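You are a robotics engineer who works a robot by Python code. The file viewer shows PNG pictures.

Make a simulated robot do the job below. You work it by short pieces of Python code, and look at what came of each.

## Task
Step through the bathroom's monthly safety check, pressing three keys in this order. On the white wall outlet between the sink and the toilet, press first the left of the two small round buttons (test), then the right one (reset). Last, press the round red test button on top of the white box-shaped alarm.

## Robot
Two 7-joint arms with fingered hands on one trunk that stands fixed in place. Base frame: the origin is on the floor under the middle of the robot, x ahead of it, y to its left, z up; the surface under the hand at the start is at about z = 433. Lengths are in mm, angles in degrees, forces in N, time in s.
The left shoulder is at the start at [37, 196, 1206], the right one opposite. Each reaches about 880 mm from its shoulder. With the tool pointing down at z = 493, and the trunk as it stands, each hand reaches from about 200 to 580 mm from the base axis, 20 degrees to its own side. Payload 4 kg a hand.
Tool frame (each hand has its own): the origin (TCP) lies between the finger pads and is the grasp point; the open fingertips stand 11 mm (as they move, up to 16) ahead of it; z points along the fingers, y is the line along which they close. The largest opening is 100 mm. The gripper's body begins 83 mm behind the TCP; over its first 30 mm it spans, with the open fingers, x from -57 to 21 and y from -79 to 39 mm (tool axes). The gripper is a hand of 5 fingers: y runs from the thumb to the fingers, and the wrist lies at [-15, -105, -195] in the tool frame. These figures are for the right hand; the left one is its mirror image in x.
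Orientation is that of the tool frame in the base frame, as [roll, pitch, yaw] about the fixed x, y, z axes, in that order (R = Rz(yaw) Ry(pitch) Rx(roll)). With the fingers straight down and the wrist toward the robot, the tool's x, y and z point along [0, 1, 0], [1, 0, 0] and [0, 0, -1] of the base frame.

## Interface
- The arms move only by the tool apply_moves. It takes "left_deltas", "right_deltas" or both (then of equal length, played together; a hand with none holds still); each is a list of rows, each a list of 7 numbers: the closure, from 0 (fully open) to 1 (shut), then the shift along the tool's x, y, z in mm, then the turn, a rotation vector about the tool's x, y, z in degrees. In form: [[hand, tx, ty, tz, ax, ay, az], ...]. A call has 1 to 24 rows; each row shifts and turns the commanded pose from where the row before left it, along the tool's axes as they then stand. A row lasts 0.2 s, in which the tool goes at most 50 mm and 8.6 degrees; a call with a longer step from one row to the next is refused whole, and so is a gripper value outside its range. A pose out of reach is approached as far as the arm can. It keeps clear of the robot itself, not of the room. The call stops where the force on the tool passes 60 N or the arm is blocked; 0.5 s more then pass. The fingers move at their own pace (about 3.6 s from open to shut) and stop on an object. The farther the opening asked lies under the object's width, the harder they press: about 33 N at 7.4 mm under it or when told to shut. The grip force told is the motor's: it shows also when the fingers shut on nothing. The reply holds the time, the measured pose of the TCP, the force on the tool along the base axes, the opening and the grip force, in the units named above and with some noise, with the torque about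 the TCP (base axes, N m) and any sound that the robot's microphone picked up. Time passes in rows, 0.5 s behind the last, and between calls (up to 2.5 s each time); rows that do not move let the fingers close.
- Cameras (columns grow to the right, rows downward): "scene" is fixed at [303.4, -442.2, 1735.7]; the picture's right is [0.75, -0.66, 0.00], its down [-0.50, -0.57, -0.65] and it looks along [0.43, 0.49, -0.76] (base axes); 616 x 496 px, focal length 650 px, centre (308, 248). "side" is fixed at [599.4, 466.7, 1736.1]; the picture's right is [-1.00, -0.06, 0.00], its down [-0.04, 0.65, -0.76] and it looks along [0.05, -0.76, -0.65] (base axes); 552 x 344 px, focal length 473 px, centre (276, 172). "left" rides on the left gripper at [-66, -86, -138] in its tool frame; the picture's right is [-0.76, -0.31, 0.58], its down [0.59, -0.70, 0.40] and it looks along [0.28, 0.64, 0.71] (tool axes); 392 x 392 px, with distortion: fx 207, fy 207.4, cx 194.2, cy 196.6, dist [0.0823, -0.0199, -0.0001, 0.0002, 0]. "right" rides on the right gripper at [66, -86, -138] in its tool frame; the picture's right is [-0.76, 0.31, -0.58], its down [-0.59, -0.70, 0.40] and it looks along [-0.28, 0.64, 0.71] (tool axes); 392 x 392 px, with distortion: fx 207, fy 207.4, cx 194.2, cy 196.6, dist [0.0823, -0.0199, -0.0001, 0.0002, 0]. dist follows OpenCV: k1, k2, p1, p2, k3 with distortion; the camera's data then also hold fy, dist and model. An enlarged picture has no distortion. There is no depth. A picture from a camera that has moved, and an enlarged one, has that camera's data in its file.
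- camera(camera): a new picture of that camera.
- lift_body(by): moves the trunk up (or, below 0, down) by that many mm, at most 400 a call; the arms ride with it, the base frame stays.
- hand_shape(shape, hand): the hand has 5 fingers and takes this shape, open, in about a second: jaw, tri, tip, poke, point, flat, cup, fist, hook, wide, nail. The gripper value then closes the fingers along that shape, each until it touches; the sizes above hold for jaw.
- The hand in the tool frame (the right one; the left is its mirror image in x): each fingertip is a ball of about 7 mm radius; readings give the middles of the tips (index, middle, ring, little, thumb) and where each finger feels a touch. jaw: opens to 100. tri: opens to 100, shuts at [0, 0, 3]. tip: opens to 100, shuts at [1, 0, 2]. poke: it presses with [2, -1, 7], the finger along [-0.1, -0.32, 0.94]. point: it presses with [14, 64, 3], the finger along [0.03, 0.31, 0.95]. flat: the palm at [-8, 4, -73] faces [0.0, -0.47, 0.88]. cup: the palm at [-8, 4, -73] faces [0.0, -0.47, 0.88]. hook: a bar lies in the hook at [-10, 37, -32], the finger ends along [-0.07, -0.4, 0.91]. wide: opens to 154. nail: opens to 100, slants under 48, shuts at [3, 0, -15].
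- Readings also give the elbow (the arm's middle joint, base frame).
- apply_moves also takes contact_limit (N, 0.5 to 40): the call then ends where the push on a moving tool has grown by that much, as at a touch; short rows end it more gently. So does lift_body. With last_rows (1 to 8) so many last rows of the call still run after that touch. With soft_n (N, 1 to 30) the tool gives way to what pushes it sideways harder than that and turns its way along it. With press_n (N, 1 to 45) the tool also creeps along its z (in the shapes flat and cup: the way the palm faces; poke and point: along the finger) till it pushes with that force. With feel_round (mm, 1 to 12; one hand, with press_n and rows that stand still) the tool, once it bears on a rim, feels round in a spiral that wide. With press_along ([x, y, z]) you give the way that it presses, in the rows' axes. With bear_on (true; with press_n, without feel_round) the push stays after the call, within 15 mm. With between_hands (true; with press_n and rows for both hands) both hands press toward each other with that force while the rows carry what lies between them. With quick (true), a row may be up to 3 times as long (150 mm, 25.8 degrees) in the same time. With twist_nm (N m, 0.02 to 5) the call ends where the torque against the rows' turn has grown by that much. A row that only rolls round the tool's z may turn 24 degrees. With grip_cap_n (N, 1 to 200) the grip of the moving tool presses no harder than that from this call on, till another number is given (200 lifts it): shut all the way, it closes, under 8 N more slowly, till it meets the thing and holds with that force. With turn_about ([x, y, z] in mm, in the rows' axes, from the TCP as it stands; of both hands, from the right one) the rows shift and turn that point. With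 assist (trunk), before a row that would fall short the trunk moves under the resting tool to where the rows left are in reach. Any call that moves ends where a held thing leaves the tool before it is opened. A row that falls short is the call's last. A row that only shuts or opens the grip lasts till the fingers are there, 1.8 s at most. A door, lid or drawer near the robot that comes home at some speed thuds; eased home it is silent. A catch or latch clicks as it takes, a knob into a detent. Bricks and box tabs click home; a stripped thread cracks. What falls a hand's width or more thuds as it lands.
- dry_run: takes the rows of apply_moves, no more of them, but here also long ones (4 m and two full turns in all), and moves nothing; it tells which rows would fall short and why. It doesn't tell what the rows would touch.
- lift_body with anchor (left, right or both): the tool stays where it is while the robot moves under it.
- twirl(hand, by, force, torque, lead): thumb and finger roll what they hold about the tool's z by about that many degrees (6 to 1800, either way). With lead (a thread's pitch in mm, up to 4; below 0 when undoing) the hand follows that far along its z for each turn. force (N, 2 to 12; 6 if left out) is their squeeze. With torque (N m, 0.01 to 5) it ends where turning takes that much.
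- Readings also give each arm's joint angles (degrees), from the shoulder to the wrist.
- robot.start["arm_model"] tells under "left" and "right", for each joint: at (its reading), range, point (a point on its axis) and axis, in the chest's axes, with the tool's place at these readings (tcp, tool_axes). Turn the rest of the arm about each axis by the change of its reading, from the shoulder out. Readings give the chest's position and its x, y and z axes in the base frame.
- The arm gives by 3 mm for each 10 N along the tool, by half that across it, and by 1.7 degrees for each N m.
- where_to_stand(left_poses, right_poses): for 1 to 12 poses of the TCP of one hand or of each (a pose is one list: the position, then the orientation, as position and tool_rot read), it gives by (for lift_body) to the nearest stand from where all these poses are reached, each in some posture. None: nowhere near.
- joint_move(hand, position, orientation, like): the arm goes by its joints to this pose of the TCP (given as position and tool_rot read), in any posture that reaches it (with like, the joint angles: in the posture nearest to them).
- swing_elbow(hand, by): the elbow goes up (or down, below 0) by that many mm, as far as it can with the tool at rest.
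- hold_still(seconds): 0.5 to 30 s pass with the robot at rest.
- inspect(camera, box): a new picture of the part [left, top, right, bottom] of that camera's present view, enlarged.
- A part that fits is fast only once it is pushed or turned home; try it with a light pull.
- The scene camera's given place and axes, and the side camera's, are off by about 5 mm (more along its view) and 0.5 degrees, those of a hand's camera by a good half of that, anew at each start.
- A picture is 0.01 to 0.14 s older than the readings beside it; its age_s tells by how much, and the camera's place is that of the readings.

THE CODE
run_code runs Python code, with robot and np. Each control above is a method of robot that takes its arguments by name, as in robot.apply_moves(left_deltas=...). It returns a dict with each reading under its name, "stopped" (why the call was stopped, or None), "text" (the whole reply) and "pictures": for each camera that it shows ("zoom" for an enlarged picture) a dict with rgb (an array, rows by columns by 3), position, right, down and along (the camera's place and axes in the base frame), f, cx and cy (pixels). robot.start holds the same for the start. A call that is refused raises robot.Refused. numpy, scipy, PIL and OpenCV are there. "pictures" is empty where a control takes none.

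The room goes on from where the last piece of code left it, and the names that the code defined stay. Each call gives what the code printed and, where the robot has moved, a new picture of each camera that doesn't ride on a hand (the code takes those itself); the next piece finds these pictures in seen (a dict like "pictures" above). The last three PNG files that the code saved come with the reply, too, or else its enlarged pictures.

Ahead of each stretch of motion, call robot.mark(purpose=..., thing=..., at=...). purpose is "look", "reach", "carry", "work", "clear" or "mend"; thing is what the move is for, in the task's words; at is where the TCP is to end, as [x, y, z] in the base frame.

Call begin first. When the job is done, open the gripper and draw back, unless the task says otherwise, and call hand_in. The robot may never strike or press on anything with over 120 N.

Request:
begin()

```text
The code runs in /workdir/runs/start0.
clock: 0.0
left_position: [580.0, 180.4, 1240.3]
left_tool_rot: [179.9, 0.1, 90.0]
left_ft_force: [0.2, -0.5, -0.3]
left_wrist_torque: [0.01, -0.02, 0.02]
left_gripper_width: 99.5
left_gripper_force: 0.1
left_shape: jaw
left_fingertips: [[-5.3, 55.2, -0.1], [11.1, 57.0, 4.4], [28.2, 57.6, 0.4], [43.1, 53.1, -21.0], [-0.3, -58.2, 2.8]]
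left_joint angles: [84.3, 30.5, -33.8, 93.2, 49.5, -114.1, 34.3]
left_elbow: [341.7, 352.9, 1185.2]
right_position: [444.2, -278.0, 1302.3]
right_tool_rot: [179.9, 0.0, 89.9]
right_ft_force: [-0.1, -0.4, -0.2]
right_wrist_torque: [0.01, 0.01, 0.0]
right_gripper_width: 99.8
right_gripper_force: 0.0
right_shape: jaw
right_fingertips: [[6.0, 54.5, 0.4], [-10.8, 57.6, 4.4], [-27.5, 56.8, -0.6], [-43.2, 53.1, -21.6], [-0.1, -58.3, 2.8]]
right_joint angles: [101.4, 54.8, -44.0, 109.3, 80.6, -115.8, 45.4]
right_elbow: [245.8, -462.7, 1258.5]
trunk travel left (down, up): [-404.0, 343.0]
chest position: [12.5, -12.3, 1208.7]
chest axes: [[0.9987, 0.0002, -0.0514], [0.0003, 1.0, 0.0096], [0.0514, -0.0096, 0.9986]]
at 0 s; pictures: scene, side
```

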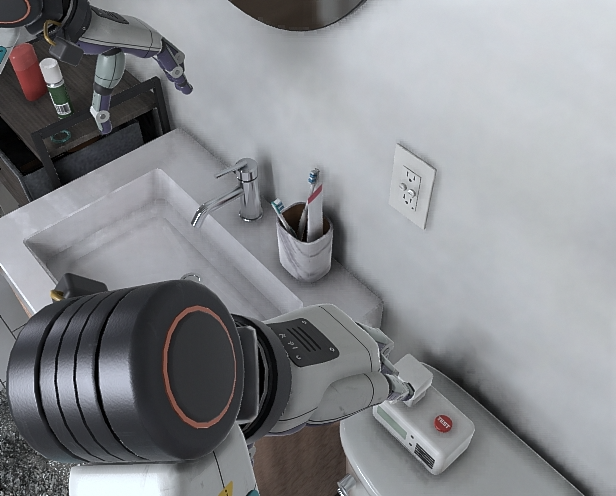

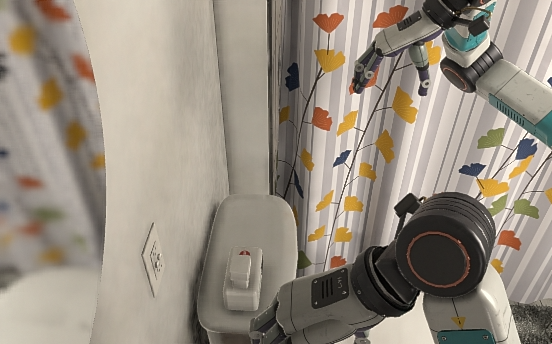

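```python
from PIL import Image
import json
print(robot.start.keys())
print(json.dumps(robot.start['arm_model'], default=str)[:3500])
for k,v in robot.start['pictures'].items():
    print(k,{a:b for a,b in v.items() if a!='rgb'})
Z={}
def zoom(name,cam,box):
    r=robot.inspect(camera=cam,box=box)
    p=r['pictures']['zoom']; Z[name]=p
    Image.fromarray(np.array(p['rgb']).astype('uint8')).save(name+'.png')
    print(name,np.array(p['rgb']).shape,{a:b for a,b in p.items() if a!='rgb'})
    return p
zoom('s_out','scene',[362,135,462,235])
zoom('d_out','side',[110,215,200,305])
zoom('s_al','scene',[355,345,495,485])
```

```text
dict_keys(['stopped', 'text', 'clock', 'left_position', 'left_tool_rot', 'left_ft_force', 'left_wrist_torque', 'left_gripper_width', 'left_gripper_force', 'left_shape', 'left_fingertips', 'left_joint angles', 'left_elbow', 'right_position', 'right_tool_rot', 'right_ft_force', 'right_wrist_torque', 'right_gripper_width', 'right_gripper_force', 'right_shape', 'right_fingertips', 'right_joint angles', 'right_elbow', 'trunk travel left (down, up)', 'chest position', 'chest axes', 'pictures', 'arm_model'])
{"left": {"at": [84.33, 30.45, -33.84, 93.17, 49.54, -114.08, 34.32], "range": [[-66.0, 170.0], [-23.0, 147.0], [-147.0, 147.0], [2.0, 144.0], [-164.0, 164.0], [-115.0, 115.0], [-172.0, 172.0]], "point": [[25.7, 136.8, -2.6], [25.7, 207.7, -3.3], [114.0, 259.8, -13.0], [331.2, 366.9, -11.2], [390.2, 330.8, 69.0], [458.7, 223.1, 242.5], [494.0, 222.3, 200.3]], "axis": [[-0.0005, -1.0, 0.0096], [0.1033, 0.0095, 0.9946], [-0.8577, -0.5055, 0.0939], [0.3608, -0.7219, -0.5904], [-0.3183, 0.4998, -0.8056], [-0.4328, -0.8326, -0.3456], [-0.6402, 0.014, 0.7681]], "slides": [false, false, false, false, false, false, false], "tcp": [573.4, 204.6, 53.3], "tool_axes":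 [[-0.0004, 0.9998, -0.0185], [0.9988, 0.0013, 0.049], [0.049, -0.0185, -0.9986]]}, "right": {"at": [101.41, 54.8, -44.05, 109.32, 80.57, -115.78, 45.45], "range": [[-66.0, 170.0], [-23.0, 147.0], [-147.0, 147.0], [2.0, 144.0], [-164.0, 164.0], [-115.0, 115.0], [-172.0, 172.0]], "point": [[25.6, -113.6, -0.2], [25.5, -184.6, 0.4], [83.7, -268.7, 12.7], [232.3, -452.3, 66.0], [273.8, -405.2, 151.2], [318.6, -264.0, 307.6], [353.8, -264.9, 265.4]], "axis": [[-0.0005, -1.0, 0.0096], [0.1934, -0.0095, -0.9811], [0.5652, -0.8163, 0.1193], [-0.7109, -0.4085, 0.5725], [0.208, 0.6555, 0.726], [0.5463, -0.6935, 0.4697], [0.6401, -0.0159, -0.7681]], "slides": [false, false, false, false, false, false, false], "tcp": [433.2, -252.9, 117.8], "tool_axes": [[0.0017, 0.9998, -0.0193], [0.9988, -0.0008, 0.0489], [0.0489, -0.0194, -0.9986]]}}
scene {'position': array([ 303.4, -442.2, 1735.7]), 'right': array([ 0.754 , -0.6569,  0.    ]), 'down': array([-0.4979, -0.5715, -0.6523]), 'along': array([ 0.4285,  0.4919, -0.7579]), 'f': 650.5, 'cx': 308.0, 'cy': 248.0, 'age_s': 0.039}
right {'position': array([ 355.5, -212.6, 1440.4]), 'right': array([ 0.3057, -0.7568,  0.5778]), 'down': array([-0.7023, -0.589 , -0.3999]), 'along': array([ 0.6429, -0.2836, -0.7115]), 'f': 207.0, 'cx': 194.2, 'cy': 196.6, 'fy': 207.4, 'dist': array([ 0.0823, -0.0199, -0.0001,  0.0002,  0.    ]), 'model': 'radial', 'age_s': 0.041}
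left {'position': array([ 495.5,  115.9, 1376.8]), 'right': array([-0.3057, -0.7578, -0.5764]), 'down': array([-0.7022,  0.5882, -0.4011]), 'along': array([ 0.643 ,  0.2822, -0.712 ]), 'f': 207.0, 'cx': 194.2, 'cy': 196.6, 'fy': 207.4, 'dist': array([ 0.0823, -0.0199, -0.0001,  0.0002,  0.    ]), 'model': 'radial', 'age_s': 0.035}
side {'position': array([ 599.4,  466.7, 1736.1]), 'right': array([-0.9982, -0.0602,  0.    ]), 'down': array([-0.0391,  0.6488, -0.7599]), 'along': array([ 0.0457, -0.7586, -0.65  ]), 'f': 472.6, 'cx': 276.0, 'cy': 172.0, 'age_s': 0.038}
s_out (496, 616, 3) {'position': array([ 303.4, -442.2, 1735.7]), 'right': array([ 0.754 , -0.6569,  0.    ]), 'down': array([-0.4979, -0.5715, -0.6523]), 'along': array([ 0.4285,  0.4919, -0.7579]), 'f': 3226.4, 'cx': -207.8, 'cy': 560.5, 'age_s': 0.039}
d_out (344, 552, 3) {'position': array([ 599.4,  466.7, 1736.1]), 'right': array([-0.9982, -0.0602,  0.    ]), 'down': array([-0.0391,  0.6488, -0.7599]), 'along': array([ 0.0457, -0.7586, -0.65  ]), 'f': 1806.3, 'cx': 738.5, 'cy': -164.4, 'age_s': 0.038}
s_al (496, 616, 3) {'position': array([ 303.4, -442.2, 1735.7]), 'right': array([ 0.754 , -0.6569,  0.    ]), 'down': array([-0.4979, -0.5715, -0.6523]), 'along': array([ 0.4285,  0.4919, -0.7579]), 'f': 2304.6, 'cx': -106.5, 'cy': -343.7, 'age_s': 0.039}
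at 0 s; pictures: s_out.png, d_out.png, s_al.png
```

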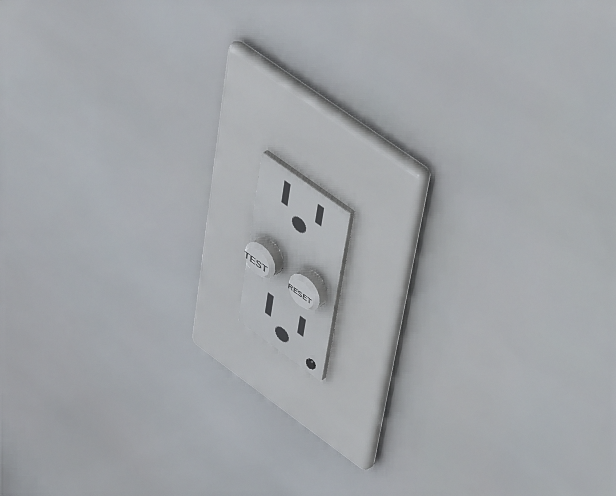

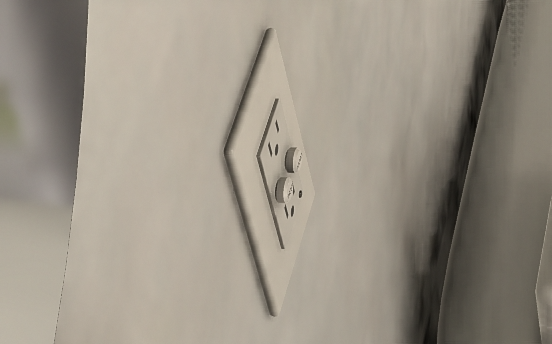

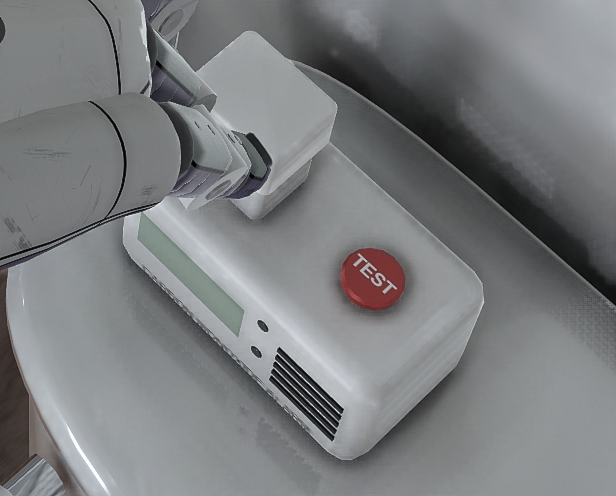

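```python
zoom('d_al','side',[205,235,285,315])
for c in ['left','right']:
    p=robot.camera(camera=c)['pictures'][c]; Z[c+'0']=p
    Image.fromarray(np.array(p['rgb']).astype('uint8')).resize((784,784),Image.LANCZOS).save(c+'0.png')
```

```text
d_al (344, 552, 3) {'position': array([ 599.4,  466.7, 1736.1]), 'right': array([-0.9982, -0.0602,  0.    ]), 'down': array([-0.0391,  0.6488, -0.7599]), 'along': array([ 0.0457, -0.7586, -0.65  ]), 'f': 2032.0, 'cx': 409.3, 'cy': -270.9, 'age_s': 0.038}
at 0 s; pictures: d_al.png, left0.png, right0.png
```

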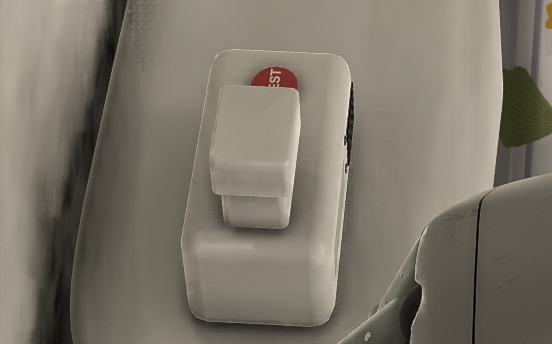

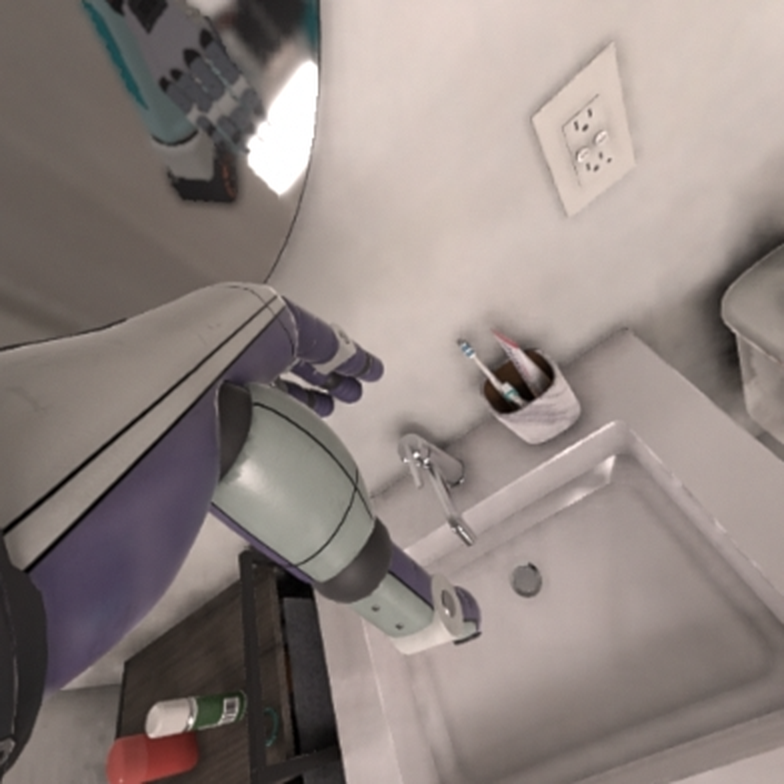

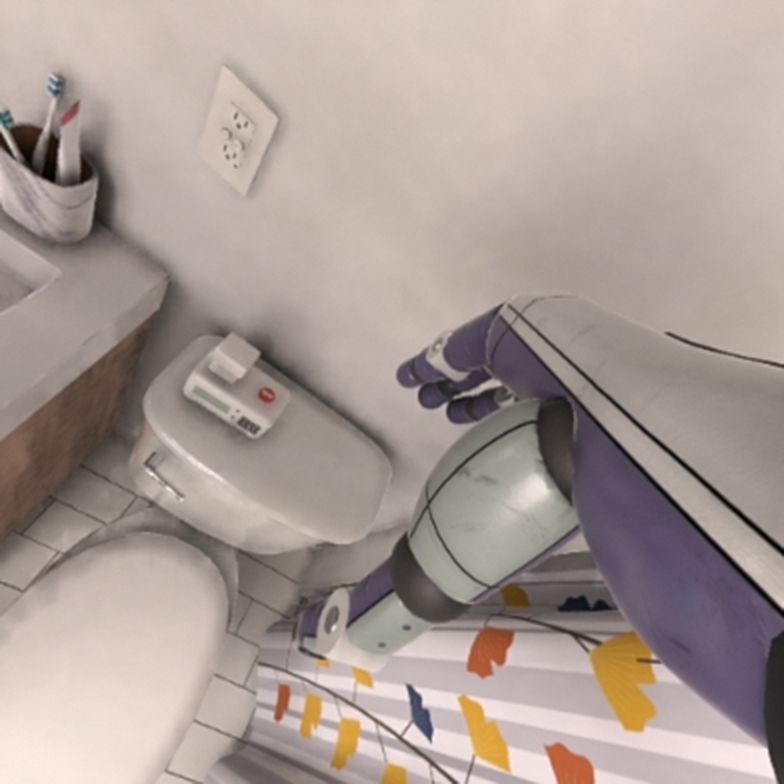

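```python
zoom('l_out','left',[248,18,340,110])
zoom('r_out','right',[84,30,154,100])
zoom('r_al','right',[85,160,151,226])
```

```text
l_out (392, 392, 3) {'position': array([ 495.5,  115.9, 1376.8]), 'right': array([-0.3057, -0.7578, -0.5764]), 'down': array([-0.7022,  0.5882, -0.4011]), 'along': array([ 0.643 ,  0.2822, -0.712 ]), 'f': 916.5, 'cx': -226.7, 'cy': 755.0, 'age_s': 0.035}
r_out (392, 392, 3) {'position': array([ 355.5, -212.6, 1440.4]), 'right': array([ 0.3057, -0.7568,  0.5778]), 'down': array([-0.7023, -0.589 , -0.3999]), 'along': array([ 0.6429, -0.2836, -0.7115]), 'f': 1192.5, 'cx': 613.8, 'cy': 923.4, 'age_s': 0.041}
r_al (392, 392, 3) {'position': array([ 355.5, -212.6, 1440.4]), 'right': array([ 0.3057, -0.7568,  0.5778]), 'down': array([-0.7023, -0.589 , -0.3999]), 'along': array([ 0.6429, -0.2836, -0.7115]), 'f': 1237.5, 'cx': 644.1, 'cy': 217.2, 'age_s': 0.041}
at 0 s; pictures: l_out.png, r_out.png, r_al.png
```

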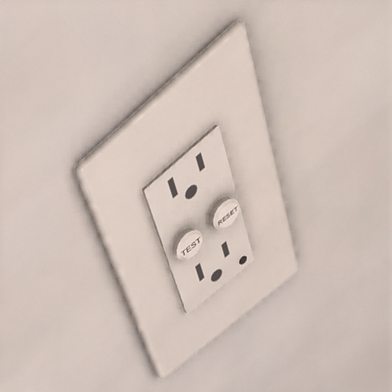

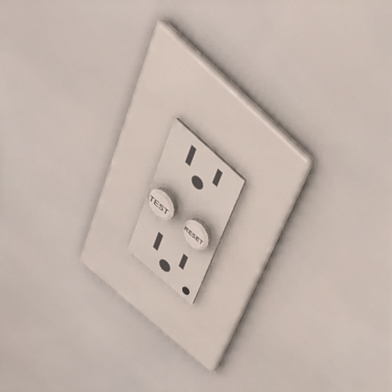

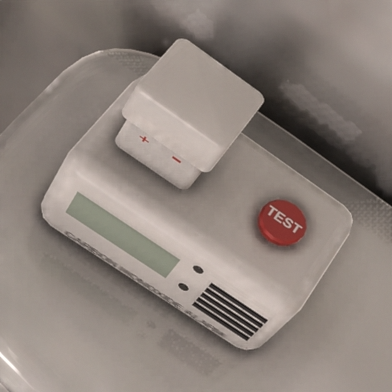

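```python
np.set_printoptions(precision=1,suppress=True)
def ray(p,u,v):
    d=np.array(p['along'])+(u-p['cx'])/p['f']*np.array(p['right'])+(v-p['cy'])/p.get('fy',p['f'])*np.array(p['down'])
    return np.array(p['position']),d/np.linalg.norm(d)
def tri(obs):
    A=np.zeros((3,3));b=np.zeros(3);rs=[]
    for n,(u,v) in obs.items():
        o,d=ray(Z[n],u,v);M=np.eye(3)-np.outer(d,d);A+=M;b+=M@o;rs.append((o,M))
    x=np.linalg.solve(A,b)
    return x,np.array([np.linalg.norm(M@(x-o)) for o,M in rs])
def proj(p,X):
    d=np.array(X)-np.array(p['position']);z=d@p['along']
    return np.array([p['cx']+p['f']*(d@p['right'])/z,p['cy']+p.get('fy',p['f'])*(d@p['down'])/z])
F={'test':{'s_out':(258,262),'d_out':(290,190),'l_out':(190,246),'r_out':(159,205)},
'reset':{'s_out':(301,293),'d_out':(299,160),'l_out':(227,215),'r_out':(194,236)},
'gnd_up':{'s_out':(299,224),'d_out':(277,149),'l_out':(191.5,192),'r_out':(197.5,183)},
'gnd_lo':{'s_out':(282,334),'d_out':(293,212),'l_out':(216.5,275),'r_out':(165,265)},
'led':{'s_out':(310.5,364),'d_out':(301,194),'l_out':(243,260),'r_out':(186,290.5)},
'ins_tl':{'s_out':(265,151),'d_out':(260,156),'l_out':(143,189),'r_out':(177,118)},
'ins_tr':{'s_out':(351,212),'d_out':(279,99),'l_out':(218,125),'r_out':(245,180)},
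'ins_br':{'s_out':(322,381),'l_out':(254,262),'r_out':(193,305)},
'pl_tl':{'s_out':(234,41),'l_out':(76,167),'r_out':(160,19)},
'pl_tr':{'s_out':(431,170),'l_out':(243,20),'r_out':(313,160)},
'pl_br':{'s_out':(367,470),'l_out':(299,268),'r_out':(212,372)},
'pl_bl':{'s_out':(192,337),'l_out':(161,377),'r_out':(80,258)},
}
for k,o in F.items():
    print(k,*tri({a:b for a,b in o.items() if a!='d_out'}), tri({a:b for a,b in o.items() if a in('l_out','r_out')}), proj(Z['d_out'],tri({a:b for a,b in o.items() if a!='d_out'})[0]))
print('red',*tri({'s_al':(374,275),'r_al':(284,219),'d_al':(275,84)}))
print('blk far right top',*tri({'s_al':(335,104),'r_al':(264,96),'d_al':(220,88)}))
print('blk far left top',*tri({'s_al':(250,32),'r_al':(181,39),'d_al':(213,156)}))
print('blk near right top',*tri({'r_al':(222,143),'d_al':(297,91)}))
```

```text
test [ 835.9  -30.7 1093.1] [4.  2.1 1.9] (array([ 833.8,  -31.3, 1092.4]), array([0.1, 0.1])) [276.5 186.6]
reset [ 835.8  -47.7 1093.3] [4.1 2.1 2.1] (array([ 834.2,  -48.5, 1092. ]), array([0.1, 0.1])) [286.4 156.5]
gnd_up [ 840.9  -39.4 1110.5] [4.3 2.5 1.8] (array([ 839.1,  -40.2, 1109.3]), array([0.3, 0.3])) [264.  145.6]
gnd_lo [ 840.8  -39.5 1067.4] [4.1 2.3 1.9] (array([ 838.9,  -40.2, 1066.3]), array([0.1, 0.1])) [280.3 206.4]
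led [ 840.5  -51.5 1064.4] [4.1 2.2 1.9] (array([ 838.9,  -52.2, 1063.3]), array([0.1, 0.1])) [288.4 189.6]
ins_tl [ 842.   -23.1 1126.3] [4.  2.4 1.7] (array([ 840.1,  -23.8, 1125.3]), array([0.3, 0.3])) [245.4 151.3]
ins_tr [ 841.5  -55.7 1126.4] [4.2 2.6 1.6] (array([ 839.7,  -56.5, 1125.2]), array([0.4, 0.4])) [266.1  93.9]
ins_br [ 841.5  -55.9 1059.6] [4.5 2.9 1.6] (array([ 839.9,  -56.7, 1058.1]), array([0.7, 0.7])) [290.4 188.6]
pl_tl [ 845.3   -4.2 1152. ] [4.1 2.4 1.8] (array([ 842.9,   -5. , 1151.2]), array([0.1, 0.1])) [214.3 146.4]
pl_tr [ 846.4  -75.  1151.3] [4.8 3.4 1.4] (array([ 843.8,  -75.7, 1150.3]), array([0.9, 0.9])) [256.8  23.1]
pl_br [ 843.8  -75.  1035.9] [4.3 2.2 2.2] (array([ 841.7,  -75.6, 1035. ]), array([0.2, 0.2])) [303.3 187.8]
pl_bl [ 843.3   -4.3 1037.4] [4.3 2.2 2.2] (array([ 841.2,   -5. , 1036.5]), array([0.1, 0.1])) [266.1 309.5]
red [ 721.  -253.5  860.9] [5.7 1.8 4.8]
blk far right top [ 741.1 -206.4  912.5] [4.9 2.6 3.6]
blk far left top [ 738.4 -160.6  914.6] [5.1 2.1 3.3]
blk near right top [ 699.5 -205.7  912.9] [2.1 2.1]
at 0 s; pictures: none, as the robot has not moved
```

```python
import cv2
from scipy.spatial.transform import Rotation as Rot, Slerp
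Z['scene0']=robot.start['pictures']['scene']
def ray(p,u,v):
    x=(u-p['cx'])/p['f'];y=(v-p['cy'])/p.get('fy',p['f'])
    if 'dist' in p:
        K=np.array([[p['f'],0,p['cx']],[0,p['fy'],p['cy']],[0,0,1]])
        x,y=cv2.undistortPoints(np.array([[[u,v]]],float),K,np.array(p['dist']))[0,0]
    d=np.array(p['along'])+x*np.array(p['right'])+y*np.array(p['down'])
    return np.array(p['position']),d/np.linalg.norm(d)
print('brush top',*tri({'scene0':(315,170),'right0':(28,38)}))
print('paste top',*tri({'scene0':(320,186),'right0':(38,52)}))
print('counter back corner',*tri({'scene0':(382,300),'right0':(84,136),'left0':(314,164)}))
print('tap top',*tri({'scene0':(246,164),'left0':(207,223)}))
def Rtool(pitch_fwd,yaw=0,roll=0):
    # start: tool x=+y, y=+x, z=-z ; pitch_fwd swings tool z toward +x
    R0=np.array([[0,1,0],[1,0,0],[0,0,-1]],float).T
    return Rot.from_euler('z',yaw,degrees=True).as_matrix()@Rot.from_euler('x',roll,degrees=True).as_matrix()@Rot.from_euler('y',-pitch_fwd,degrees=True).as_matrix()@R0
def rpy(R): return Rot.from_matrix(R).as_euler('xyz',degrees=True)
def Rof(r,h='right'): return Rot.from_euler('xyz',r[h+'_tool_rot'],degrees=True).as_matrix()
fd=np.array([0.03,0.31,0.95]);fd/=np.linalg.norm(fd)
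tipc=np.array([14,64,3])-7*fd
def rows_from(poses,p0,R0,g=0):
    rows=[];p=np.array(p0,float);R=R0
    for q,S in poses:
        rows.append([g,*(R.T@(q-p)),*Rot.from_matrix(R.T@S).as_rotvec(degrees=True)]);p=q;R=S
    return [[float(a) for a in r] for r in rows]
p0=np.array(robot.start['right_position']);R0=Rof(robot.start)
for pf,yaw in [(60,0),(60,8),(65,5),(55,8),(72,0)]:
    R=Rtool(pf,yaw);p=np.array([834-7+5,-31,1092.5])-R@tipc
    print(pf,yaw,'finger',np.round(R@fd,2).tolist(),'tcp',p,'wrist',p+R@[-15,-105,-195],'cam',p+R@[66,-86,-138])
    print(robot.dry_run(right_deltas=rows_from([(p,R)],p0,R0))['text'])
for pf,yaw in [(0,0),(-10,0),(10,0)]:
    R=Rtool(pf,yaw);p=np.array([721,-253,861+7-5])-R@tipc
    print(pf,yaw,'finger',np.round(R@fd,2).tolist(),'tcp',p,'wrist',p+R@[-15,-105,-195],'cam',p+R@[66,-86,-138])
    print(robot.dry_run(right_deltas=rows_from([(p,R)],p0,R0))['text'])
```

```text
brush top [869.1 186.7 959.7] [2.2 2.2]
paste top [838.3 139.2 974.2] [2.6 2.6]
counter back corner [835.8 -20.1 813. ] [7.  2.  5.4]
tap top [783.2 280.5 957.2] [5.6 5.6]
60 0 finger [0.98, 0.03, -0.21] tcp [ 804.2  -44.8 1037.1] wrist [ 582.9  -59.8 1043.7] cam [ 641.7   21.2 1031.7]
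every row is in reach
right fingertips at the last pose, as now bent (base frame): [[833.0, -37.0, 1084.0], [837.0, -54.0, 1083.0], [834.0, -71.0, 1085.0], [813.0, -86.0, 1092.0], [779.0, -43.0, 984.0]]
60 8 finger [0.96, 0.17, -0.21] tcp [ 806.4  -48.5 1037.1] wrist [ 589.3  -94.2 1043.7] cam [ 636.3   -5.8 1031.7]
every row is in reach
right fingertips at the last pose, as now bent (base frame): [[834.0, -37.0, 1084.0], [840.0, -53.0, 1083.0], [839.0, -71.0, 1085.0], [821.0, -88.0, 1092.0], [781.0, -51.0, 984.0]]
65 5 finger [0.99, 0.12, -0.12] tcp [ 810.5  -46.7 1034.9] wrist [ 591.5  -80.9 1022.2] cam [ 643.9    5.  1015.3]
every row is in reach
right fingertips at the last pose, as now bent (base frame): [[834.0, -37.0, 1084.0], [840.0, -54.0, 1084.0], [838.0, -71.0, 1085.0], [818.0, -88.0, 1091.0], [789.0, -47.0, 980.0]]
55 8 finger [0.94, 0.16, -0.29] tcp [ 801.8  -49.2 1039.8] wrist [ 586.   -94.6 1065.6] cam [ 631.8   -6.4 1048.5]
every row is in reach
right fingertips at the last pose, as now bent (base frame): [[833.0, -37.0, 1084.0], [840.0, -53.0, 1083.0], [839.0, -71.0, 1085.0], [822.0, -88.0, 1094.0], [772.0, -52.0, 989.0]]
72 0 finger [1.0, 0.03, 0.0] tcp [ 816.4  -44.8 1032.6] wrist [598.5 -59.8 993. ] cam [658.5  21.2 993.4]
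every row is in reach
right fingertips at the last pose, as now bent (base frame): [[834.0, -37.0, 1084.0], [839.0, -54.0, 1084.0], [835.0, -71.0, 1086.0], [814.0, -86.0, 1088.0], [802.0, -43.0, 975.0]]
0 0 finger [0.31, 0.03, -0.95] tcp [ 659.2 -266.8  859.3] wrist [ 554.2 -281.8 1054.3] cam [ 573.2 -200.8  997.3]
every row is in reach
right fingertips at the last pose, as now bent (base frame): [[715.0, -259.0, 859.0], [717.0, -277.0, 855.0], [717.0, -293.0, 859.0], [713.0, -308.0, 880.0], [602.0, -266.0, 856.0]]
-10 0 finger [0.14, 0.03, -0.99] tcp [ 659.5 -266.8  870.1] wrist [ 589.9 -281.8 1080.4] cam [ 598.7 -200.8 1021. ]
every row is in reach
right fingertips at the last pose, as now bent (base frame): [[714.0, -259.0, 860.0], [716.0, -276.0, 856.0], [716.0, -293.0, 859.0], [716.0, -308.0, 881.0], [603.0, -266.0, 876.0]]
10 0 finger [0.47, 0.03, -0.88] tcp [ 660.7 -266.8  848.7] wrist [ 523.5 -281.8 1022.5] cam [ 552.1 -200.8  969.6]
every row is in reach
right fingertips at the last pose, as now bent (base frame): [[716.0, -259.0, 857.0], [718.0, -277.0, 854.0], [718.0, -293.0, 858.0], [710.0, -308.0, 878.0], [605.0, -266.0, 835.0]]
at 0 s; pictures: scene, side
```

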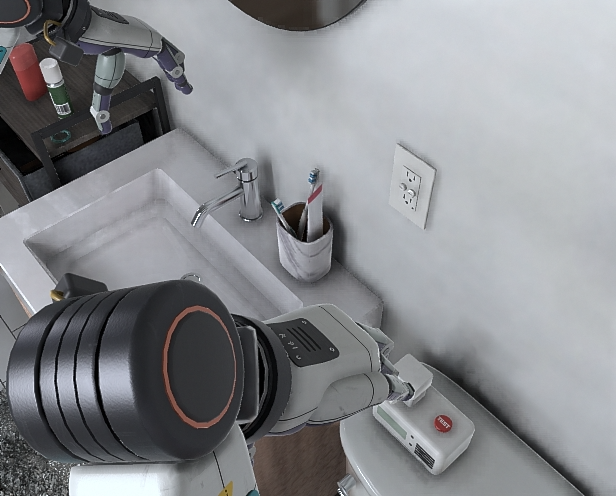

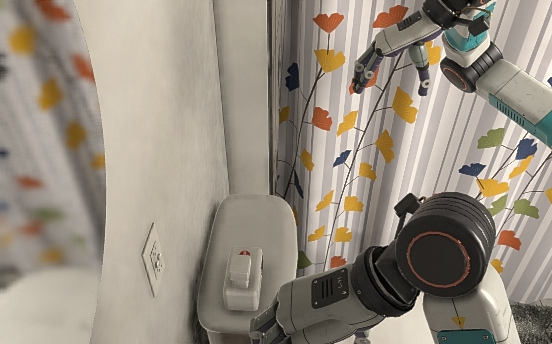

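```python
TEST=np.array([834.3,-31.1,1092.5]);RESET=np.array([834.3,-48.2,1092.4]);RED=np.array([721,-253.5,861])
Rout=Rtool(63,4)
pst=TEST+[-7-28,0,0]-Rout@tipc
robot.mark(purpose='reach',thing='test button of the wall outlet',at=pst.tolist())
r=robot.hand_shape(shape='point',hand='right');print(r['text'])
def cam(name,c):
    p=robot.camera(camera=c)['pictures'][c]; Z[name]=p
    a=np.array(p['rgb']).astype('uint8')
    Image.fromarray(a).resize((a.shape[1]*2,a.shape[0]*2),Image.LANCZOS).save(name+'.png');return p
cam('right1','right')
```

```text
clock: 1.6
left_position: [579.8, 180.5, 1240.2]
left_tool_rot: [179.8, 0.0, 90.0]
left_ft_force: [-0.8, -1.0, -0.7]
left_wrist_torque: [0.01, -0.01, 0.03]
left_gripper_width: 99.5
left_gripper_force: 0.0
left_shape: jaw
left_fingertips: [[-5.3, 55.2, -0.1], [11.1, 57.0, 4.4], [28.2, 57.6, 0.4], [43.1, 53.1, -21.0], [-0.3, -58.2, 2.8]]
left_joint angles: [84.3, 30.5, -33.9, 93.3, 49.5, -114.1, 34.3]
left_elbow: [343.2, 354.7, 1185.6]
right_position: [443.9, -278.0, 1302.4]
right_tool_rot: [179.8, 0.0, 89.9]
right_ft_force: [-0.2, 1.2, -0.3]
right_wrist_torque: [0.03, 0.01, -0.01]
right_gripper_width: 0.0
right_gripper_force: 0.1
right_shape: point
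right_fingertips: [[14.2, 63.2, -2.9], [-10.5, -17.1, -37.7], [-24.9, -19.6, -42.1], [-35.8, -16.6, -44.5], [18.8, 31.5, -24.2]]
right_joint angles: [101.4, 54.9, -44.0, 109.4, 80.6, -115.7, 45.5]
right_elbow: [247.1, -466.8, 1259.1]
trunk travel left (down, up): [-404.0, 343.0]
chest position: [12.5, -12.3, 1208.7]
chest axes: [[0.9987, 0.0002, -0.0513], [0.0003, 1.0, 0.0096], [0.0513, -0.0096, 0.9986]]
at 2 s; pictures: scene, side, right1.png
```

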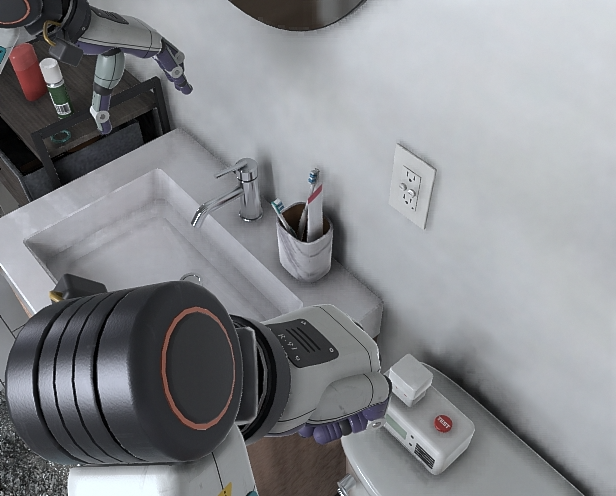

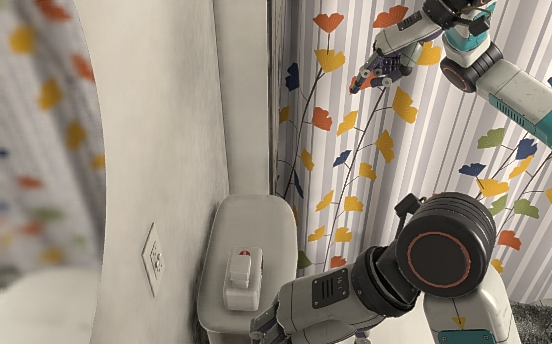

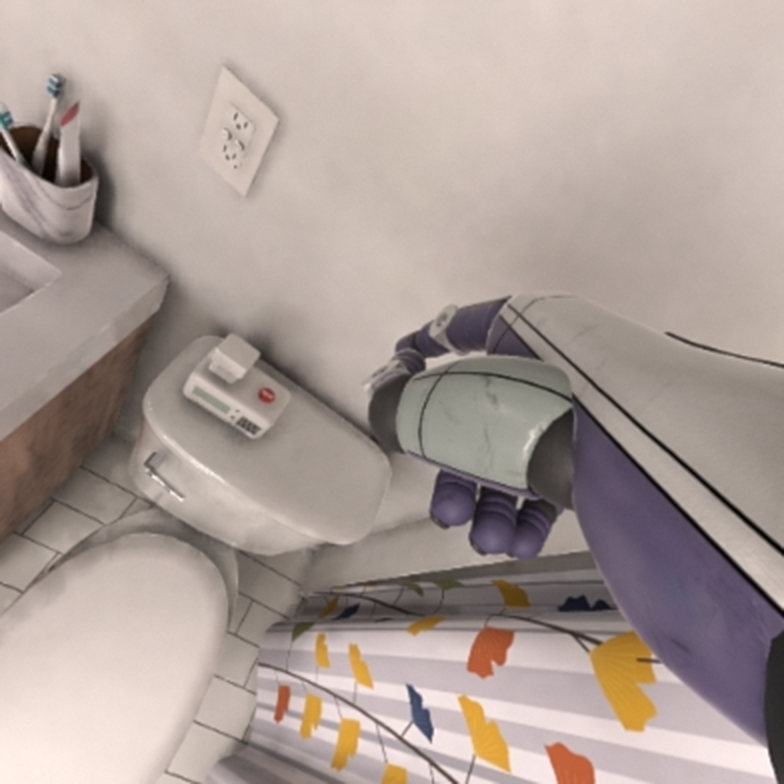

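```python
tipc=np.array([14.2,63.2,-2.9])
def tip(r): return np.array(r['right_position'])+Rof(r)@np.array(r['right_fingertips'][0])
def show(r):
    print('\n'.join(l for l in r['text'].split('\n') if not l.startswith(('left_','chest','trunk'))));print('stopped',r['stopped'],'TIP centre',tip(r))
def ease(n):
    v=np.minimum(1,np.minimum(np.arange(1,n+1)/3,np.arange(n,0,-1)/4));return np.cumsum(v)/v.sum()
p0=np.array(r['right_position']);R0=Rof(r);t0=p0+R0@tipc
t1=TEST+[-7-25,0,0]
c1=t1+[-110,-15,15]
sl=Slerp([0,1],Rot.from_matrix([R0,Rout]))
poses=[]
for s in ease(16):
    s=min(s,1);t=(1-s)**2*t0+2*s*(1-s)*c1+s*s*t1;R=sl(s).as_matrix();poses.append((t-R@tipc,R))
rows=rows_from(poses,p0,R0)
print(np.array(rows))
d=robot.dry_run(right_deltas=rows);print(d['text'])
if 'every row is in reach' in d['text']:
    robot.mark(purpose='reach',thing='test button of the wall outlet',at=poses[-1][0].tolist())
    r=robot.apply_moves(right_deltas=rows);show(r)
    zoom('s_out1','scene',[345,135,455,245]);zoom('l_out1','left',[262,40,342,120]);zoom('r_out1','right',[145,145,235,235])
```

```text
[[ 0.  10.6  9.2 11.4 -1.5  0.1 -0.1]
 [ 0.  20.3 17.6 22.7 -3.1  0.1 -0.2]
 [ 0.  28.5 24.5 33.7 -4.6  0.2 -0.3]
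 [ 0.  26.1 21.7 33.5 -4.6  0.2 -0.3]
 [ 0.  23.7 19.1 33.  -4.6  0.2 -0.3]
 [ 0.  21.3 16.8 32.3 -4.6  0.2 -0.3]
 [ 0.  19.  14.6 31.4 -4.6  0.2 -0.3]
 [ 0.  16.7 12.7 30.3 -4.6  0.2 -0.3]
 [ 0.  14.4 11.  29.1 -4.6  0.2 -0.3]
 [ 0.  12.1  9.6 27.7 -4.6  0.2 -0.3]
 [ 0.   9.8  8.5 26.3 -4.6  0.2 -0.3]
 [ 0.   7.6  7.6 24.8 -4.6  0.2 -0.3]
 [ 0.   5.3  7.  23.4 -4.6  0.2 -0.3]
 [ 0.   2.5  4.9 16.6 -3.5  0.1 -0.2]
 [ 0.   1.   3.1 10.7 -2.3  0.1 -0.1]
 [ 0.   0.3  1.5  5.2 -1.2  0.  -0.1]]
every row is in reach
right fingertips at the last pose, as now bent (base frame): [[802.0, -30.0, 1091.0], [737.0, -58.0, 1035.0], [733.0, -74.0, 1034.0], [733.0, -85.0, 1038.0], [770.0, -27.0, 1072.0]]
Traceback (most recent call last):
  File "code7", line 20, in <module>
    r=robot.apply_moves(right_deltas=rows);show(r)
Refused: row 3 steps farther than a row can; nothing moved
at 2 s; pictures: scene, side
```

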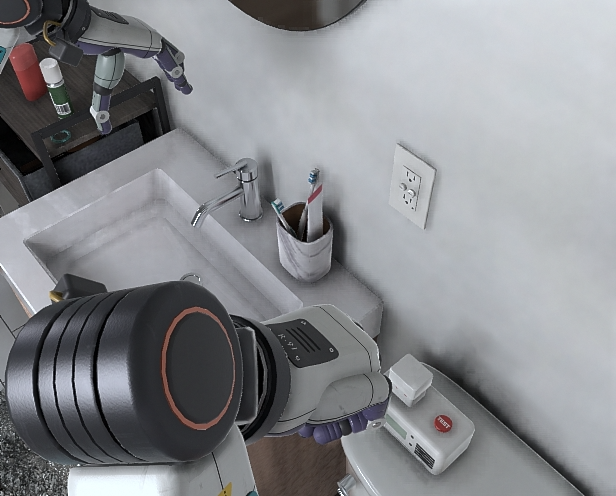

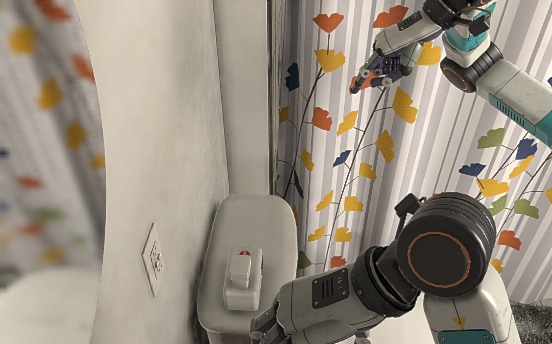

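```python
poses=[]
for s in ease(18):
    s=min(s,1);t=(1-s)**2*t0+2*s*(1-s)*c1+s*s*t1;R=sl(s).as_matrix();poses.append((t-R@tipc,R))
rows=rows_from(poses,p0,R0)
print(np.linalg.norm(np.array(rows)[:,1:4],axis=1))
robot.mark(purpose='reach',thing='test button of the wall outlet',at=poses[-1][0].tolist())
r=robot.apply_moves(right_deltas=rows);show(r)
zoom('s_out1','scene',[345,135,455,245]);zoom('l_out1','left',[262,40,342,120]);zoom('r_out1','right',[145,145,235,235])
```

```text
[15.7 30.8 44.4 42.3 40.2 38.1 36.1 34.  32.  30.1 28.1 26.3 24.5 22.8
 21.3 15.1  9.7  4.7]
clock: 6.3
right_position: [778.0, -44.8, 1031.5]
right_tool_rot: [117.3, 0.0, 94.1]
right_ft_force: [-0.7, -0.4, 0.0]
right_wrist_torque: [0.01, 0.02, 0.01]
right_gripper_width: 0.0
right_gripper_force: 0.1
right_shape: point
right_fingertips: [[14.6, 62.9, -3.3], [-9.9, -18.6, -45.4], [-22.9, -22.1, -49.8], [-34.6, -18.9, -54.7], [17.7, 30.6, -23.5]]
right_joint angles: [63.8, 19.8, -71.8, 72.0, -43.7, -45.4, 101.8]
right_elbow: [331.8, -288.6, 1050.5]
right joints allow a turn about the tool's z of: [160.0, -320.0]
stopped None TIP centre [ 802.8  -28.4 1088.9]
s_out1 (496, 616, 3) {'position': array([ 303.4, -442.2, 1735.7]), 'right': array([ 0.8, -0.7,  0. ]), 'down': array([-0.5, -0.6, -0.7]), 'along': array([ 0.4,  0.5, -0.8]), 'f': 2933.1, 'cx': -106.8, 'cy': 509.5, 'age_s': 0.041}
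l_out1 (392, 392, 3) {'position': array([ 495.3,  116.2, 1376.3]), 'right': array([-0.3, -0.8, -0.6]), 'down': array([-0.7,  0.6, -0.4]), 'along': array([ 0.6,  0.3, -0.7]), 'f': 1055.7, 'cx': -331.4, 'cy': 764.5, 'age_s': 0.038}
r_out1 (392, 392, 3) {'position': array([ 610.9,   10.3, 1017.9]), 'right': array([-0.3, -0.8,  0.5]), 'down': array([ 0.1, -0.6, -0.8]), 'along': array([ 0.9, -0.2,  0.2]), 'f': 905.4, 'cx': 214.0, 'cy': 224.5, 'age_s': 0.043}
at 6 s; pictures: scene, side, s_out1.png, l_out1.png, r_out1.png
```

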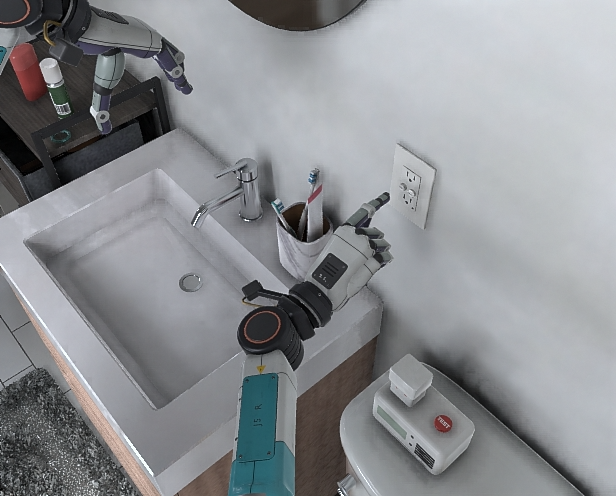

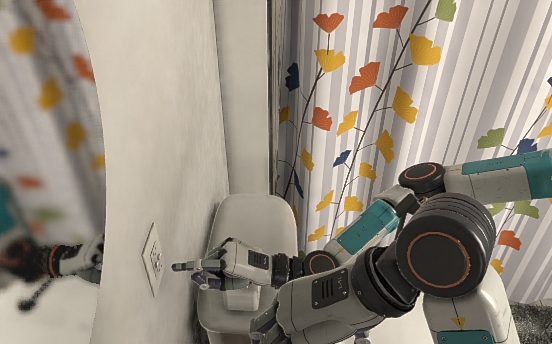

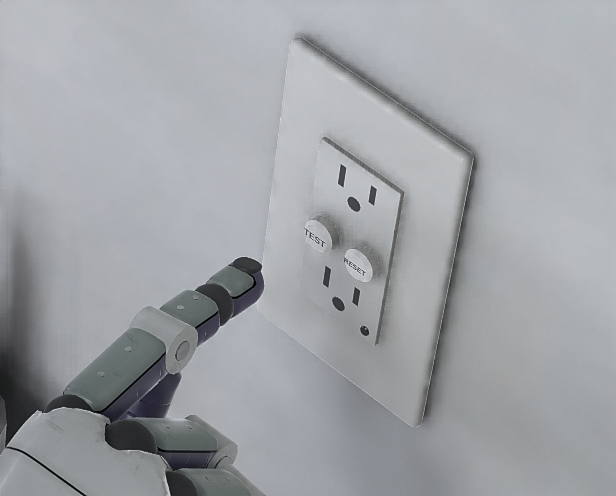

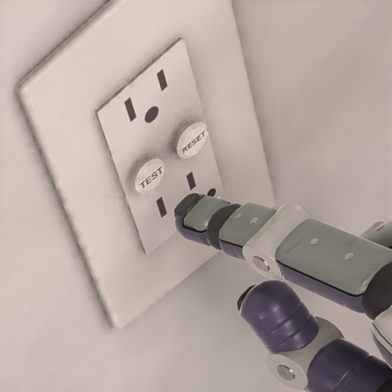

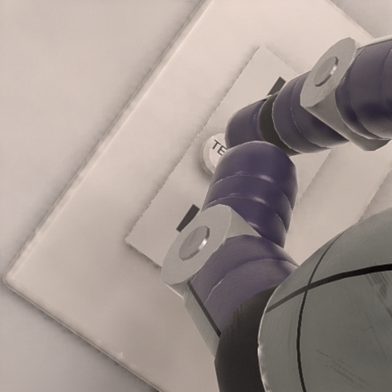

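```python
np.set_printoptions(precision=2,suppress=True)
def zoom(name,cam,box,save=True):
    q=robot.inspect(camera=cam,box=box)
    p=q['pictures']['zoom']; Z[name]=p
    if save: Image.fromarray(np.array(p['rgb']).astype('uint8')).save(name+'.png')
    return q
q=zoom('d_out1','side',[135,235,200,290],False)
if 'right_position' in q: print(tip(q),q['right_position'])
print(r['chest position'],r['chest axes'])
def over(name,T,pts,sc=2):
    p=Z[name];a=cv2.resize(np.array(p['rgb']).astype('uint8'),None,fx=sc,fy=sc,interpolation=cv2.INTER_CUBIC)
    u=proj(p,T);rad=7*p['f']/((T-p['position'])@p['along'])
    cv2.circle(a,tuple(int(round(x*sc)) for x in u),int(rad*sc),(255,255,0),1,cv2.LINE_AA)
    for X in pts:
        cv2.drawMarker(a,tuple(int(round(x*sc)) for x in proj(p,X)),(255,0,0),cv2.MARKER_CROSS,10,1)
    print(name,'tip',u,rad,[proj(p,X) for X in pts])
    return a,u
ims=[]
for n in ['s_out1','l_out1','r_out1','d_out1']:
    a,u=over(n,tip(r),[TEST,RESET,np.array([840.1,-23.8,1125.3]),np.array([841.2,-5,1036.5])],3)
    c=(u+proj(Z[n],TEST))/2*3
    x0,y0=int(c[0]-330),int(c[1]-270);print('origin',x0/3,y0/3)
    ims.append(np.array(Image.fromarray(a).crop((x0,y0,x0+660,y0+540))))
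Image.fromarray(np.vstack([np.hstack(ims[:2]),np.hstack(ims[2:])])).save('ov.png')
```

```text
[12.6, -9.0, 1208.0] [[0.9986, 0.0004, -0.0524], [0.0001, 1.0, 0.0079], [0.0524, -0.0079, 0.9986]]
s_out1 tip [231.56 305.14] 22.618093910586275 [array([309.72, 254.56]), array([349.79, 283.98]), array([317.05, 156.33]), array([248.94, 324.44])]
origin 160.33333333333334 189.66666666666666
l_out1 tip [199.49 222.41] 20.450213745186964 [array([148.87, 176.53]), array([191.76, 140.7 ]), array([ 95.42, 110.11]), array([116.87, 328.17])]
origin 64.0 109.33333333333333
r_out1 tip [245.5  134.13] 30.6034485019149 [array([218.64, 149.74]), array([268.34, 188.62]), array([254.84,  43.5 ]), array([  7.51, 267.81])]
origin 122.0 51.666666666666664
d_out1 tip [318.96 202.75] 25.684453168735644 [array([205.29, 180.92]), array([220.92, 132.05]), array([156.15, 123.17]), array([190.33, 381.63])]
origin 152.0 101.66666666666667
at 6 s; pictures: ov.png
```

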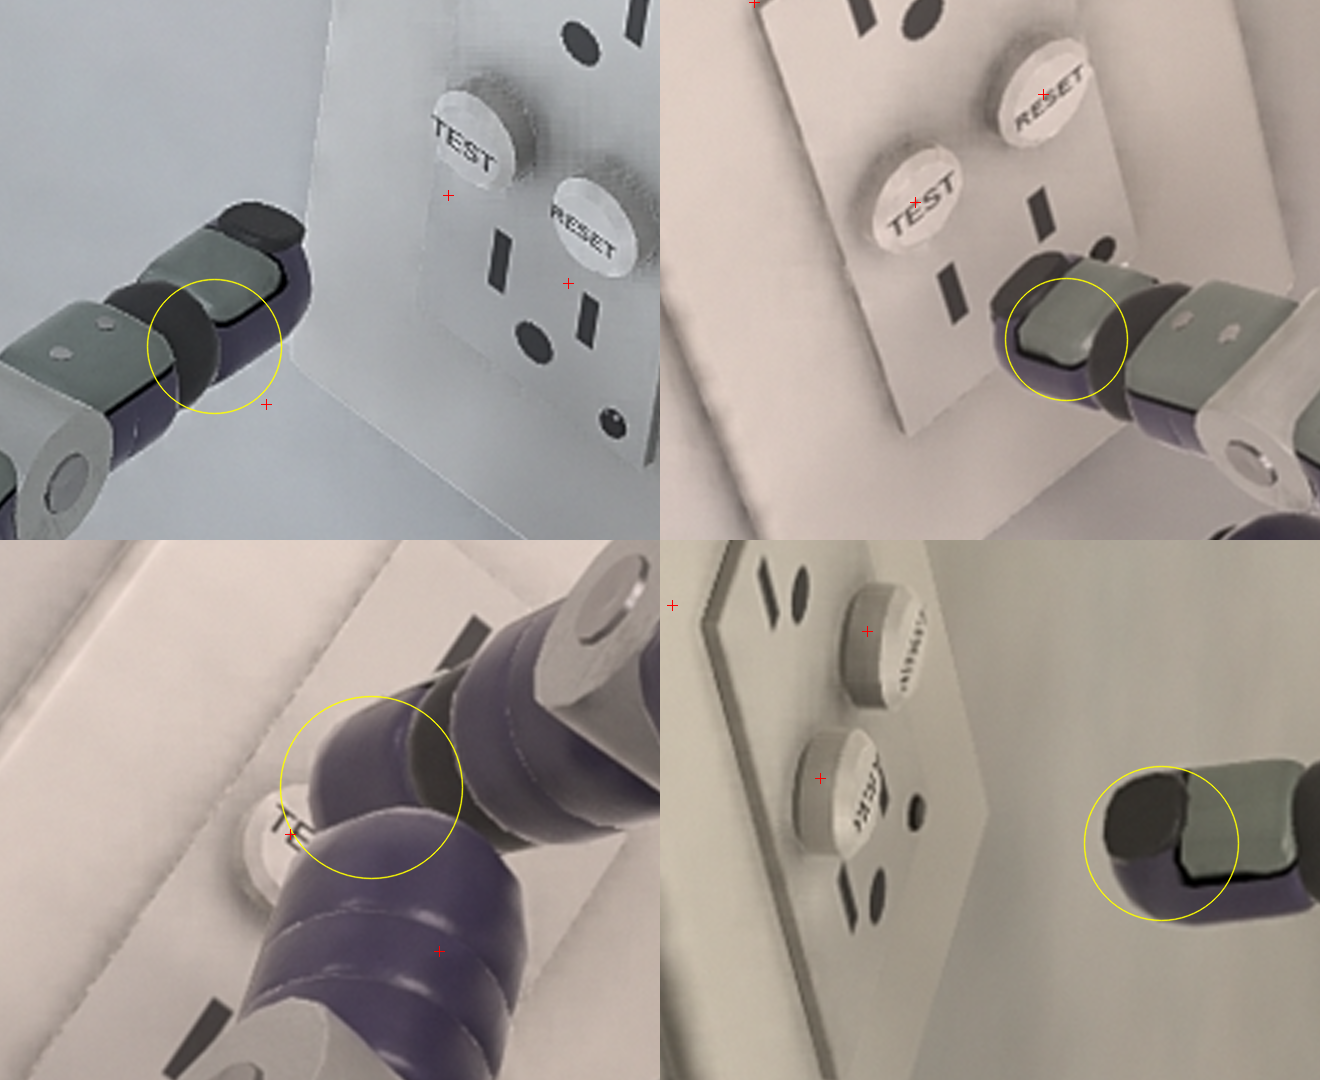

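```python
tp={'s_out1':(242,283),'l_out1':(194.7,218.7),'d_out1':(327,203.3),'r_out1':(255.3,130)}
tb={'s_out1':(318.3,236.7),'l_out1':(150,176),'d_out1':(219.7,186.7),'r_out1':(223.7,153.3)}
c={k:tuple(np.array(tp[k])-np.array(tb[k])+proj(Z[k],TEST)) for k in tp}
print(tri(c));print(tri({k:v for k,v in c.items() if k!='r_out1'}))
print(tri(tp)[0]-tri(tb)[0], tri(tp),tri(tb))
print('reading',tip(r),'cmd tcp',poses[-1][0],'meas',r['right_position'])
```

```text
(array([ 803.75,  -28.12, 1090.96]), array([0.64, 0.81, 0.53, 0.55]))
(array([ 804.06,  -28.06, 1090.5 ]), array([0.54, 0.59, 0.67]))
[-30.48   3.07  -1.54] (array([ 803.42,  -28.03, 1092.13]), array([4.95, 1.06, 3.83, 1.97])) (array([ 833.9 ,  -31.1 , 1093.66]), array([5.68, 0.76, 4.36, 2.  ]))
reading [ 802.81  -28.38 1088.91] cmd tcp [ 777.25  -47.09 1034.87] meas [778.0, -44.8, 1031.5]
at 6 s; pictures: none, as the robot has not moved
```

```python
def shifts(ds,R):
    return [[0.0,*[float(a) for a in R.T@np.array(d,float)],0.0,0.0,0.0] for d in ds]
D=np.array([18.5,-2.9,2.3])
robot.mark(purpose='reach',thing='test button of the wall outlet',at=(np.array(r['right_position'])+D).tolist())
r=robot.apply_moves(right_deltas=shifts([D*.35,D*.4,D*.25],Rout));show(r)
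def look4(tag):
    zoom('s'+tag,'scene',[375,160,440,225],False);zoom('l'+tag,'left',[270,45,330,105],False);zoom('d'+tag,'side',[135,238,190,283],False);zoom('r'+tag,'right',[145,145,235,235],False)
    ims=[]
    for n in 'sldr':
        p=Z[n+tag];a=Image.fromarray(np.array(p['rgb']).astype('uint8'));X=(TEST+RESET)/2+[0,0,-8];u=proj(p,X);k=p['f']/((X-p['position'])@p['along'])
        ims.append(np.array(a.crop((int(u[0]-38*k),int(u[1]-32*k),int(u[0]+38*k),int(u[1]+32*k))).resize((608,512),Image.BICUBIC)))
    Image.fromarray(np.vstack([np.hstack(ims[:2]),np.hstack(ims[2:])])).save('four'+tag+'.png')
look4('2')
```

```text
clock: 7.2
right_position: [796.9, -47.5, 1035.8]
right_tool_rot: [117.2, 0.0, 94.2]
right_ft_force: [-0.5, 0.1, -0.3]
right_wrist_torque: [0.01, 0.04, -0.02]
right_gripper_width: 0.0
right_gripper_force: 0.0
right_shape: point
right_fingertips: [[14.6, 62.9, -3.3], [-9.9, -18.6, -45.4], [-22.9, -22.1, -49.8], [-34.6, -18.9, -54.7], [17.7, 30.6, -23.5]]
right_joint angles: [65.1, 17.7, -71.1, 66.3, -45.3, -42.1, 104.0]
right_elbow: [338.6, -273.2, 1057.0]
right joints allow a turn about the tool's z of: [150.0, -320.0]
stopped None TIP centre [ 821.58  -31.05 1093.25]
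at 7 s; pictures: scene, side, four2.png
```

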